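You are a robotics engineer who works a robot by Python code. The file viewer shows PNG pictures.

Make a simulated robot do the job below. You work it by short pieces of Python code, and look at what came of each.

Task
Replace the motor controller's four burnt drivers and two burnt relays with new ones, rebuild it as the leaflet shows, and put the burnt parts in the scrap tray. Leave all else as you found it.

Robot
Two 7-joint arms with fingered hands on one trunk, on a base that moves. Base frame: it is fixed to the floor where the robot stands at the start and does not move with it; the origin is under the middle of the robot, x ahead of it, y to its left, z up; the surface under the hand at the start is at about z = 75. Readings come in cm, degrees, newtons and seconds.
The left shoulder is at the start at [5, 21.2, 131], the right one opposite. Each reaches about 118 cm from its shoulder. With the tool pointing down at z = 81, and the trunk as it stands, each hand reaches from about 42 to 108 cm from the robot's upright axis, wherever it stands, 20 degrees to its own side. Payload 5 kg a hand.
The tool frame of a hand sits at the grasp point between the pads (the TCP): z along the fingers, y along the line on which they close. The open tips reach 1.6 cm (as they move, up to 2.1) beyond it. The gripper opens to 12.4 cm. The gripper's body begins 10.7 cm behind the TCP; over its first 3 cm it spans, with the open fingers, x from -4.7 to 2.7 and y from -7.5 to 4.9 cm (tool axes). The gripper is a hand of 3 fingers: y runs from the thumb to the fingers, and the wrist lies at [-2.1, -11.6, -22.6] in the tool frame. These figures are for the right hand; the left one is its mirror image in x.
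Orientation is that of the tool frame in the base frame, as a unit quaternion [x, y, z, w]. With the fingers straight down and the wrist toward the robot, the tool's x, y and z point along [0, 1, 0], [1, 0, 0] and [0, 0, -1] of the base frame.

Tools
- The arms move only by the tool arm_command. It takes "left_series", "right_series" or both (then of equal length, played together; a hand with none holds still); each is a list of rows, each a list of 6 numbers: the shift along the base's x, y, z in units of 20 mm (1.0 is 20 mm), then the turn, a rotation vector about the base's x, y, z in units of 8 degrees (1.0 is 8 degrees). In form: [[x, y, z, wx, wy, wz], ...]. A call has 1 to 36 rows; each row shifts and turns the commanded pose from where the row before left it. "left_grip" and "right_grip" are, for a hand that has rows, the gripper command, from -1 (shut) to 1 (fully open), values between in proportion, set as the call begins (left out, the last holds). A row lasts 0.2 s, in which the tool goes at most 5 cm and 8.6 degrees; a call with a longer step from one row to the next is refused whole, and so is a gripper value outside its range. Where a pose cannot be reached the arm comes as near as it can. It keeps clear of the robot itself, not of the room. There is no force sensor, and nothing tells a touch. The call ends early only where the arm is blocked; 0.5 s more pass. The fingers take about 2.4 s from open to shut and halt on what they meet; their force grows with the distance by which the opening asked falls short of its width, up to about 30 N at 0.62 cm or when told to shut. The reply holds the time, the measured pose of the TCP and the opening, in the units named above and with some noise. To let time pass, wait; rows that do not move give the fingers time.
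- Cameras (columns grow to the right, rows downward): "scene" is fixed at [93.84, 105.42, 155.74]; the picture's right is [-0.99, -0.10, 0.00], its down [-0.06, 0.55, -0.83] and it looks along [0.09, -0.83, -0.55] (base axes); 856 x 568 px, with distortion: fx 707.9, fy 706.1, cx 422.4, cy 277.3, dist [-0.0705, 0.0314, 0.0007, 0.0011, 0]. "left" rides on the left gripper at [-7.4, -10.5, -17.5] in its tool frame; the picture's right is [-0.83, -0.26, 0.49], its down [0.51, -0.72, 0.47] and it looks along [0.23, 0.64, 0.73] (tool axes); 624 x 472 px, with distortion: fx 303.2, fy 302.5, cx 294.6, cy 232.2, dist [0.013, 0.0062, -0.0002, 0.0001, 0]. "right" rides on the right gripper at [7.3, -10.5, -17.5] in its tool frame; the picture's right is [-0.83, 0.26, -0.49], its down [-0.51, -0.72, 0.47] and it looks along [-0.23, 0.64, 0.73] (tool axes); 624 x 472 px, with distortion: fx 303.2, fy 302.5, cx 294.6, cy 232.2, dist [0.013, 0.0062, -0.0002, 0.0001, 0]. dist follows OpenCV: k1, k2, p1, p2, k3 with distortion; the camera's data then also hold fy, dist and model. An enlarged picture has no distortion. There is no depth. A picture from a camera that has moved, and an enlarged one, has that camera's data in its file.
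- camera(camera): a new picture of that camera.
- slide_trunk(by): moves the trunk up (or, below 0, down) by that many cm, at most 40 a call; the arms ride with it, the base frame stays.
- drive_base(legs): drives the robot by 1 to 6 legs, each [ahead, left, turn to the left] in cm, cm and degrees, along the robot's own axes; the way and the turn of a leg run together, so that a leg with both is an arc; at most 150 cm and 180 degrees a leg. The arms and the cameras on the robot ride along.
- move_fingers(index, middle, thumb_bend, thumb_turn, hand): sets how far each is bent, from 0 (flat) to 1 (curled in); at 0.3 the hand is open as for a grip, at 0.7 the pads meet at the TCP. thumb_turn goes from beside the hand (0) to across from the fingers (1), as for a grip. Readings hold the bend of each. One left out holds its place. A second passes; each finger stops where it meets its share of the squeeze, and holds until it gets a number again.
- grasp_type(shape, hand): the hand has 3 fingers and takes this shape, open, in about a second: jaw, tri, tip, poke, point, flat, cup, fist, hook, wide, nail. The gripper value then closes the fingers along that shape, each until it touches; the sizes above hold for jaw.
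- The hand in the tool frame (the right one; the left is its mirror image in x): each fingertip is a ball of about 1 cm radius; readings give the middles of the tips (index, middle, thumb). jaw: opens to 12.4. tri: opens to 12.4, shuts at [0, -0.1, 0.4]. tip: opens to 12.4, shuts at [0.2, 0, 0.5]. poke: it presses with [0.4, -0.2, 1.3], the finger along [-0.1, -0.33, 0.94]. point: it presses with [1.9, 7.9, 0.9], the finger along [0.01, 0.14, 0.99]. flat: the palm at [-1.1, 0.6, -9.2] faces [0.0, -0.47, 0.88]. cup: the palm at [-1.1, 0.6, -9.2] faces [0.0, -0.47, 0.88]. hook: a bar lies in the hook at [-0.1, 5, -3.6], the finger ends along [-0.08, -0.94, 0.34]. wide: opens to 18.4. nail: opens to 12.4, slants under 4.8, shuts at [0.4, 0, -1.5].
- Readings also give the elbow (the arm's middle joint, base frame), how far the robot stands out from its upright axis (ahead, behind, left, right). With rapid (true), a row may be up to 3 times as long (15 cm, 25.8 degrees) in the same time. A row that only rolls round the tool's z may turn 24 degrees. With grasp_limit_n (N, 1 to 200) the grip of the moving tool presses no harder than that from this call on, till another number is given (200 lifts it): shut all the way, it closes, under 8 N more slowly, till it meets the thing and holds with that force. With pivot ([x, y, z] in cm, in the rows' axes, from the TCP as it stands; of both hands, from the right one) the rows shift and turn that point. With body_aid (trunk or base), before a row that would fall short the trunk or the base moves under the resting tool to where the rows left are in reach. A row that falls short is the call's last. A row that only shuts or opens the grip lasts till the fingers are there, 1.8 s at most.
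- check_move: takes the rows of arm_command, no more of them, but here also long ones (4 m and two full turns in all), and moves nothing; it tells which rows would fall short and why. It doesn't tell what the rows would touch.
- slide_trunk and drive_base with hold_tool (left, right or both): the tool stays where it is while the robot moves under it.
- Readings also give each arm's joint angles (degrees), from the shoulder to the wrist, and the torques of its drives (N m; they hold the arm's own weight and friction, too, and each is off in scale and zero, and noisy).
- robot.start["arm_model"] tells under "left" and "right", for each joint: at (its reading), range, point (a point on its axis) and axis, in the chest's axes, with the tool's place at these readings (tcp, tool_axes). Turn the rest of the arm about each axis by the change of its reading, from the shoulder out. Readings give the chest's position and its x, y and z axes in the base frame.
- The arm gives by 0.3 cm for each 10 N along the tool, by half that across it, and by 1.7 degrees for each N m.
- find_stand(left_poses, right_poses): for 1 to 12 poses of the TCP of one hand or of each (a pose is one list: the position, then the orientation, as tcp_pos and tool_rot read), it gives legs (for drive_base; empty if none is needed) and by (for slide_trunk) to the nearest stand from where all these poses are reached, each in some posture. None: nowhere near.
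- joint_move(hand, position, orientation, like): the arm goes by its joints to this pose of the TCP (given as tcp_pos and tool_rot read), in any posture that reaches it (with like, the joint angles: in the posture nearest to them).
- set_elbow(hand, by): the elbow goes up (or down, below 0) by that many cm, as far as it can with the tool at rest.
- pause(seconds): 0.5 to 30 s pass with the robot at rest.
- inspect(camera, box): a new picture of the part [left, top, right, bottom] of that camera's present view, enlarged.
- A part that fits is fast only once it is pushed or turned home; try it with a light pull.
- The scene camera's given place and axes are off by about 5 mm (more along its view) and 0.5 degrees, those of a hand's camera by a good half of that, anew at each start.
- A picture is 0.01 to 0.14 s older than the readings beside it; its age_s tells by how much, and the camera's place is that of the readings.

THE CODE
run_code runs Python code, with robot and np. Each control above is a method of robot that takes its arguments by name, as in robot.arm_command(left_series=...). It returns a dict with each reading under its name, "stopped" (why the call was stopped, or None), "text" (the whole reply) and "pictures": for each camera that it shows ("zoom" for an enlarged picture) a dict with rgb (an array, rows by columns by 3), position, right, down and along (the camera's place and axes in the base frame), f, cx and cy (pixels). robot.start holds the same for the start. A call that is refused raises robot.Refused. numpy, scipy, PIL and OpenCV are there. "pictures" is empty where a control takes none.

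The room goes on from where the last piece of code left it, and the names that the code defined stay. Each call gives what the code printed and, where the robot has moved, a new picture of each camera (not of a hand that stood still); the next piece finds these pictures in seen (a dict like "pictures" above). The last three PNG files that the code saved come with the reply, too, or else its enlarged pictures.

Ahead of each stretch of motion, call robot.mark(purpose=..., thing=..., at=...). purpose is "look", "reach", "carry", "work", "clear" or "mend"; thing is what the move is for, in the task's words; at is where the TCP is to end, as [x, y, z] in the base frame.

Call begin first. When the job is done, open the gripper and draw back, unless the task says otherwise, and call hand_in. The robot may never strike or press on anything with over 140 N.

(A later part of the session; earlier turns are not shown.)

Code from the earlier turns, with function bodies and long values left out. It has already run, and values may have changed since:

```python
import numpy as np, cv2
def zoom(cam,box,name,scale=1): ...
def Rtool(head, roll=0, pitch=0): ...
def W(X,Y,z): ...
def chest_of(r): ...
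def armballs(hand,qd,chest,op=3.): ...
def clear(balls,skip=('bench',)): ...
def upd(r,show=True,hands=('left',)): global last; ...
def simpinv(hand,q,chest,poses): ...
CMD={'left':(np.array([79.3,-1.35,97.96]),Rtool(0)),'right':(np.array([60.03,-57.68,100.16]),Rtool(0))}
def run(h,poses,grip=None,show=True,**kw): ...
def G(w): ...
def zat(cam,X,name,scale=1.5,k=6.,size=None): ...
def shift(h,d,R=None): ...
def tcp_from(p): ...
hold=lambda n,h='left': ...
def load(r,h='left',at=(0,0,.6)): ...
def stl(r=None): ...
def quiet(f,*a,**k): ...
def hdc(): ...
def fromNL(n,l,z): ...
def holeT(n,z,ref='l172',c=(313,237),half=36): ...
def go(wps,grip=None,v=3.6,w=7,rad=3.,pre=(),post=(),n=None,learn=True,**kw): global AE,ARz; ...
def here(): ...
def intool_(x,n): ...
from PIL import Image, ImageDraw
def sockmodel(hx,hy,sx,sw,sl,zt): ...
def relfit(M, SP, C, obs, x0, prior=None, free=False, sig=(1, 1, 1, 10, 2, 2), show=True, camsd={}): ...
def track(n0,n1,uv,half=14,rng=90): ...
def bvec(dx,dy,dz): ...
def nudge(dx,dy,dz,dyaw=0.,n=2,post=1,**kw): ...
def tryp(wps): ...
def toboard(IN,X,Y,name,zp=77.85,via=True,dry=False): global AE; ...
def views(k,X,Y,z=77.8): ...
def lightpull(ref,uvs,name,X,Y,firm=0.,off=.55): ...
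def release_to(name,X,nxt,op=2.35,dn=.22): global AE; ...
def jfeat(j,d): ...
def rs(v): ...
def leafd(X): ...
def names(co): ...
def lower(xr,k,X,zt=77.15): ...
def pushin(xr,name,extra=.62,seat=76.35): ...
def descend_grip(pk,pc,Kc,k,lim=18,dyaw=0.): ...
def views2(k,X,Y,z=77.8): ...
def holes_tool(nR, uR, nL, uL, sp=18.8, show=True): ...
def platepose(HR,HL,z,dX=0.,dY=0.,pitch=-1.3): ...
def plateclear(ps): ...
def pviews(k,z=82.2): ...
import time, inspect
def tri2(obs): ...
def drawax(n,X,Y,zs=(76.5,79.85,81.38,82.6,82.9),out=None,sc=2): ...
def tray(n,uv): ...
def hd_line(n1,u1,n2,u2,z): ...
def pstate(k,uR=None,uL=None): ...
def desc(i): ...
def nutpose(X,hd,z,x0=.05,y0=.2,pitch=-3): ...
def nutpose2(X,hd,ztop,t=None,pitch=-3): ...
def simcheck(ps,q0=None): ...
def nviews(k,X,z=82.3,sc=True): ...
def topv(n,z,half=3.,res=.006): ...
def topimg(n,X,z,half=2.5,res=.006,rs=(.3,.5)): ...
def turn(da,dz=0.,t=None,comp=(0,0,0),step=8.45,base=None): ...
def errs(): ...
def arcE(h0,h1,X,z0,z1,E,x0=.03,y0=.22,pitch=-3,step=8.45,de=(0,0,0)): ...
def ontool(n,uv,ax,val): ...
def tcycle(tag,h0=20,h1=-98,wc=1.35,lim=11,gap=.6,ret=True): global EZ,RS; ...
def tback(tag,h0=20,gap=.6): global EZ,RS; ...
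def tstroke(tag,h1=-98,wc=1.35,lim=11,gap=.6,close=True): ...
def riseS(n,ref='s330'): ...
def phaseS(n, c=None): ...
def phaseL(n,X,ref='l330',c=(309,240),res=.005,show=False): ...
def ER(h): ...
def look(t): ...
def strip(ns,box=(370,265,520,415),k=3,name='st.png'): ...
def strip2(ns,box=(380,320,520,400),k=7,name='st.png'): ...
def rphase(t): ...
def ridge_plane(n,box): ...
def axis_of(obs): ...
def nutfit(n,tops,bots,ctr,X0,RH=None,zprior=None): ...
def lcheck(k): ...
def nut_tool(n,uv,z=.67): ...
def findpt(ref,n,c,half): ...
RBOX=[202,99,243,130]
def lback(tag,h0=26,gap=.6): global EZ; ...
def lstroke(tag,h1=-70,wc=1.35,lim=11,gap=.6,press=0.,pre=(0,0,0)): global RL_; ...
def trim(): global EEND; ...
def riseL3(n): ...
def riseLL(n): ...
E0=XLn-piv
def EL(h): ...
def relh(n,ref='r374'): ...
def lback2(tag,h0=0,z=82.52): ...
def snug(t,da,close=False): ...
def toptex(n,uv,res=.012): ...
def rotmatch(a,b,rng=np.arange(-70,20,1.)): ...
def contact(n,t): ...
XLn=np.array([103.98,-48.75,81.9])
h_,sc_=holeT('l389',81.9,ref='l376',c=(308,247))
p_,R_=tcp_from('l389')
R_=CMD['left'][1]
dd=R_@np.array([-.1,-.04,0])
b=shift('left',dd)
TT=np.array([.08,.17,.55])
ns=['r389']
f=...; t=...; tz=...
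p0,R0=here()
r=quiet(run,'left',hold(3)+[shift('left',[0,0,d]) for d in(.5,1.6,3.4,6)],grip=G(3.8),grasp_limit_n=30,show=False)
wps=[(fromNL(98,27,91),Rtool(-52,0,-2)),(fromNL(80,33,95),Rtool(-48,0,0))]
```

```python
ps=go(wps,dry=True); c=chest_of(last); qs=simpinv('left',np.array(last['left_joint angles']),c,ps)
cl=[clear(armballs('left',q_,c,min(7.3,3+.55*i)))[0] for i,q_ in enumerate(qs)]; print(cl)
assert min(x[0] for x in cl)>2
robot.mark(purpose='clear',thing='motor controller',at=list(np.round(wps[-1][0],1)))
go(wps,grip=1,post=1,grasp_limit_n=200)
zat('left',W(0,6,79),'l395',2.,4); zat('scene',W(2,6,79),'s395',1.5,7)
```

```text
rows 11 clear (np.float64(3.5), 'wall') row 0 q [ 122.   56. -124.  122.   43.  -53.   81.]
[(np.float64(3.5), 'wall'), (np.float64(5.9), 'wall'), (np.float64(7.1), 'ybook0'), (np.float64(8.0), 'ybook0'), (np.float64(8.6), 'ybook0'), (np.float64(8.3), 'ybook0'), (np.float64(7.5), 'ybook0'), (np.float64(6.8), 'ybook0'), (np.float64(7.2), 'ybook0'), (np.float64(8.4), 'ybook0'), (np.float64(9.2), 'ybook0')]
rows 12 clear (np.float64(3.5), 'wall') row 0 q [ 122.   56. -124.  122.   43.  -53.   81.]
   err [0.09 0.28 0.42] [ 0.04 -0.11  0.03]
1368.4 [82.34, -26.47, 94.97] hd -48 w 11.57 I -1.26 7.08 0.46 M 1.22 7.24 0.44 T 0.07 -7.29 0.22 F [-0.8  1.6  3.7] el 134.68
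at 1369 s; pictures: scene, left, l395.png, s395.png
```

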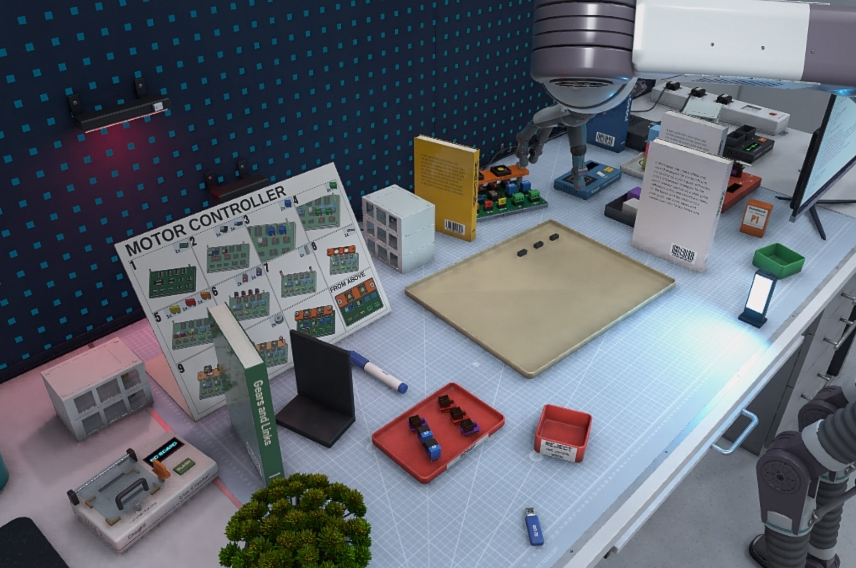

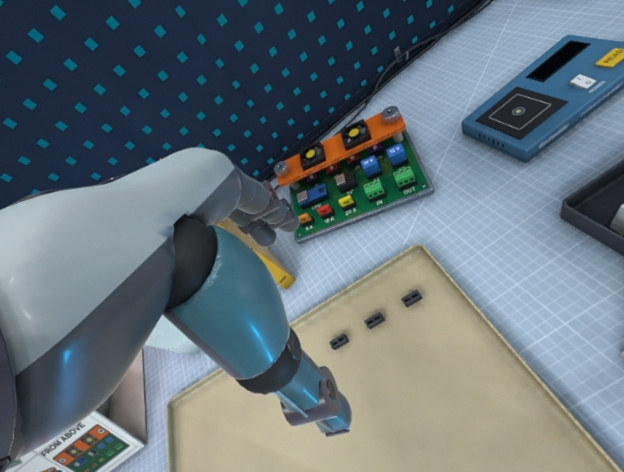

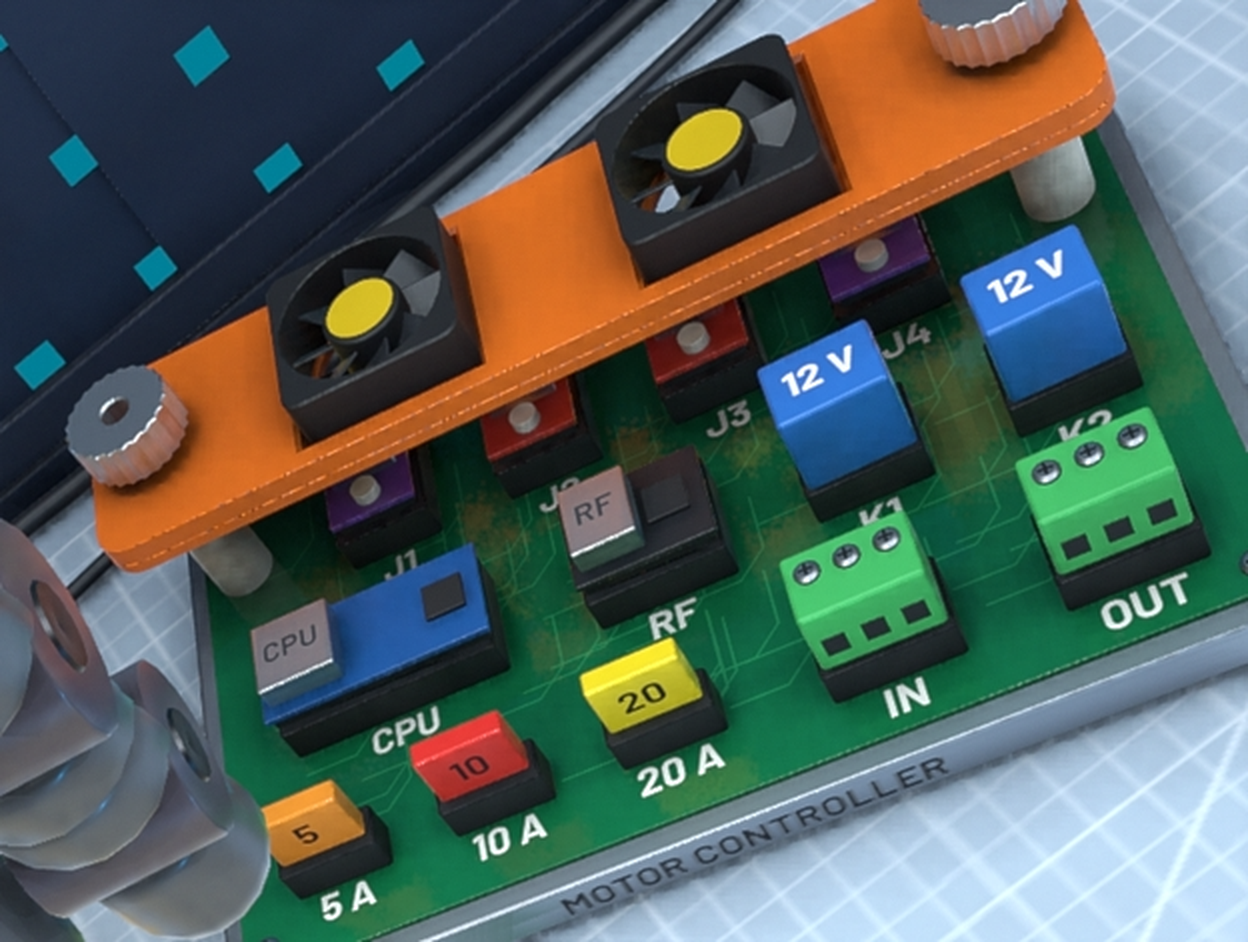

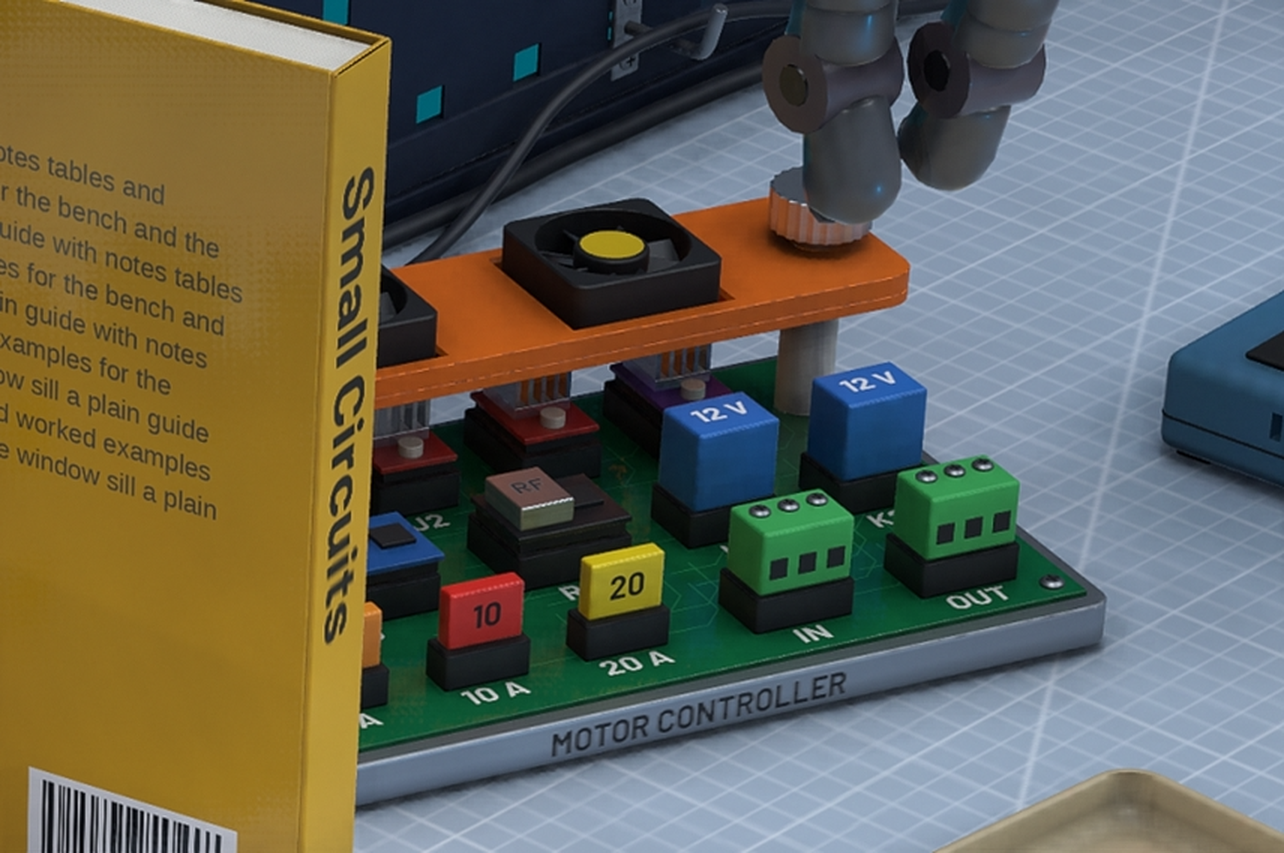

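```python
now=robot.camera(camera='scene')['pictures']['scene']['rgb']; st=robot.start['pictures']['scene']['rgb']
S=Image.new('RGB',(856,1136)); S.paste(Image.fromarray(st),(0,0)); S.paste(Image.fromarray(now),(0,568)); S=S.resize((1070,1420),Image.LANCZOS)
zoom('scene',[365,375,515,490],'scrap',1.2); zoom('scene',[255,225,400,375],'leaf_end',1.6); S.save('cmp_end.png')
print(last['left_grip_width'],last['right_grip_width'],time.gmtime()[3:5])
```

```text
11.57 12.36 (11, 30)
at 1372 s; pictures: scrap.png, leaf_end.png, cmp_end.png
```

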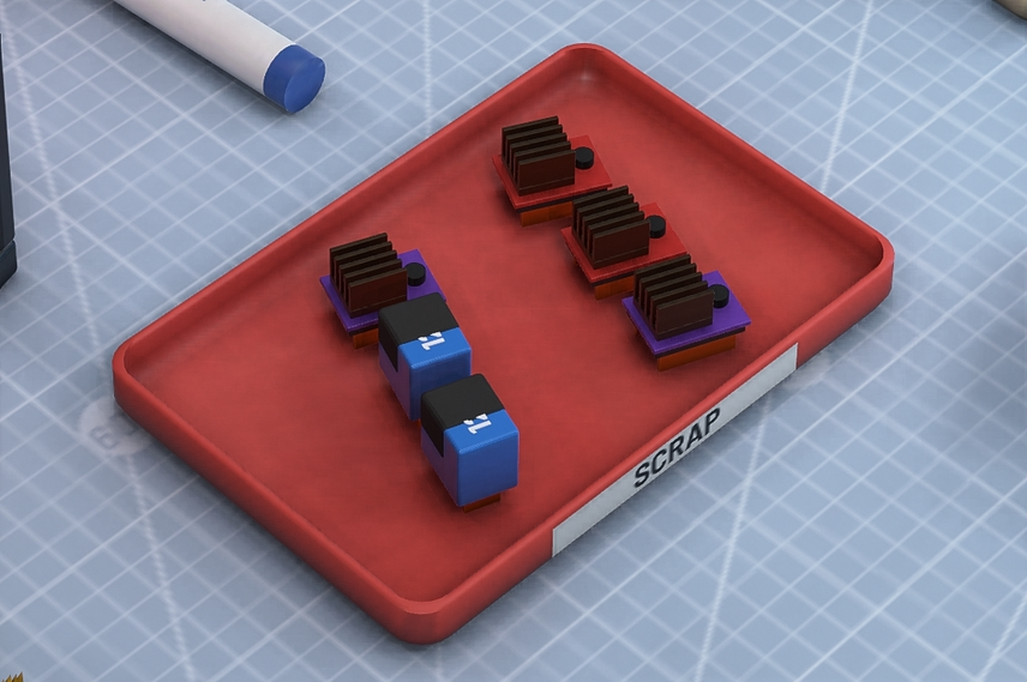

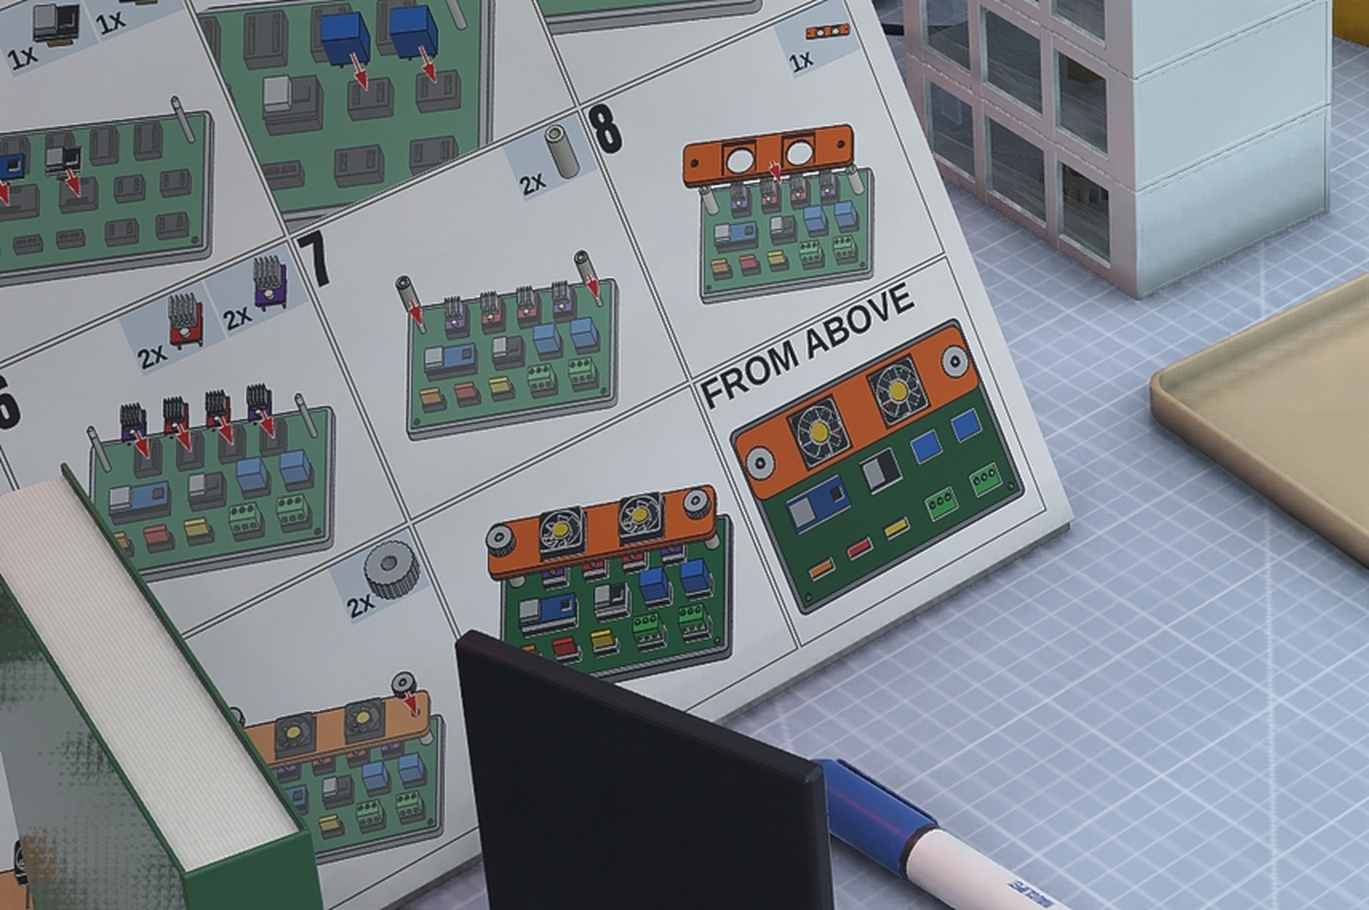

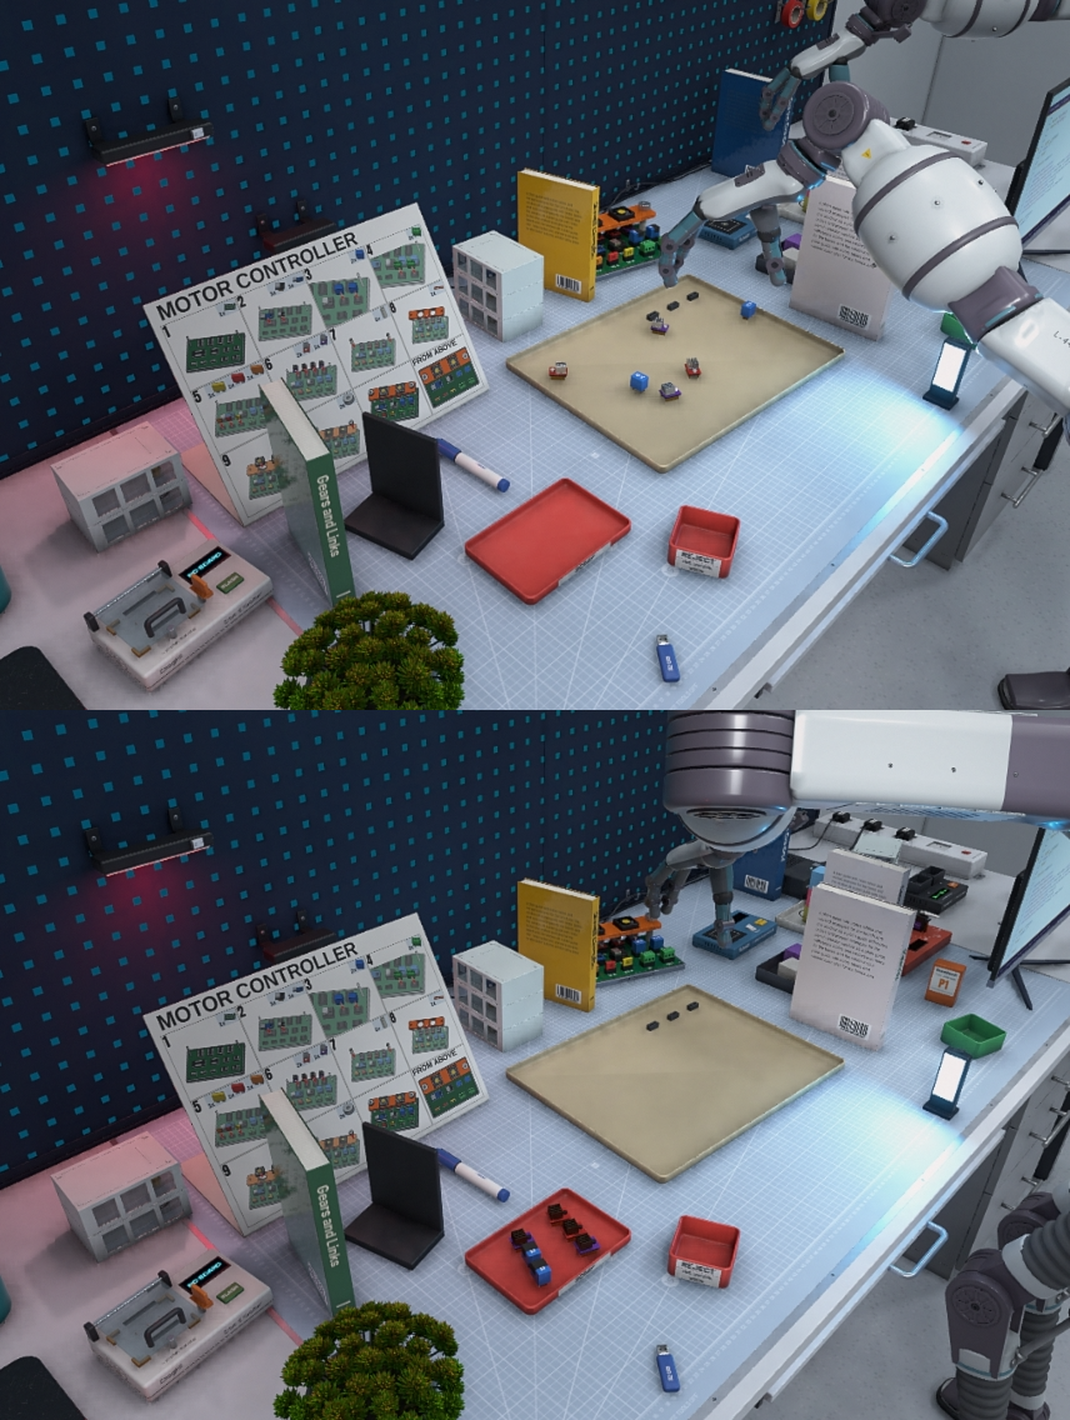

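Request:
hand_in()

```text
Handed in.
```

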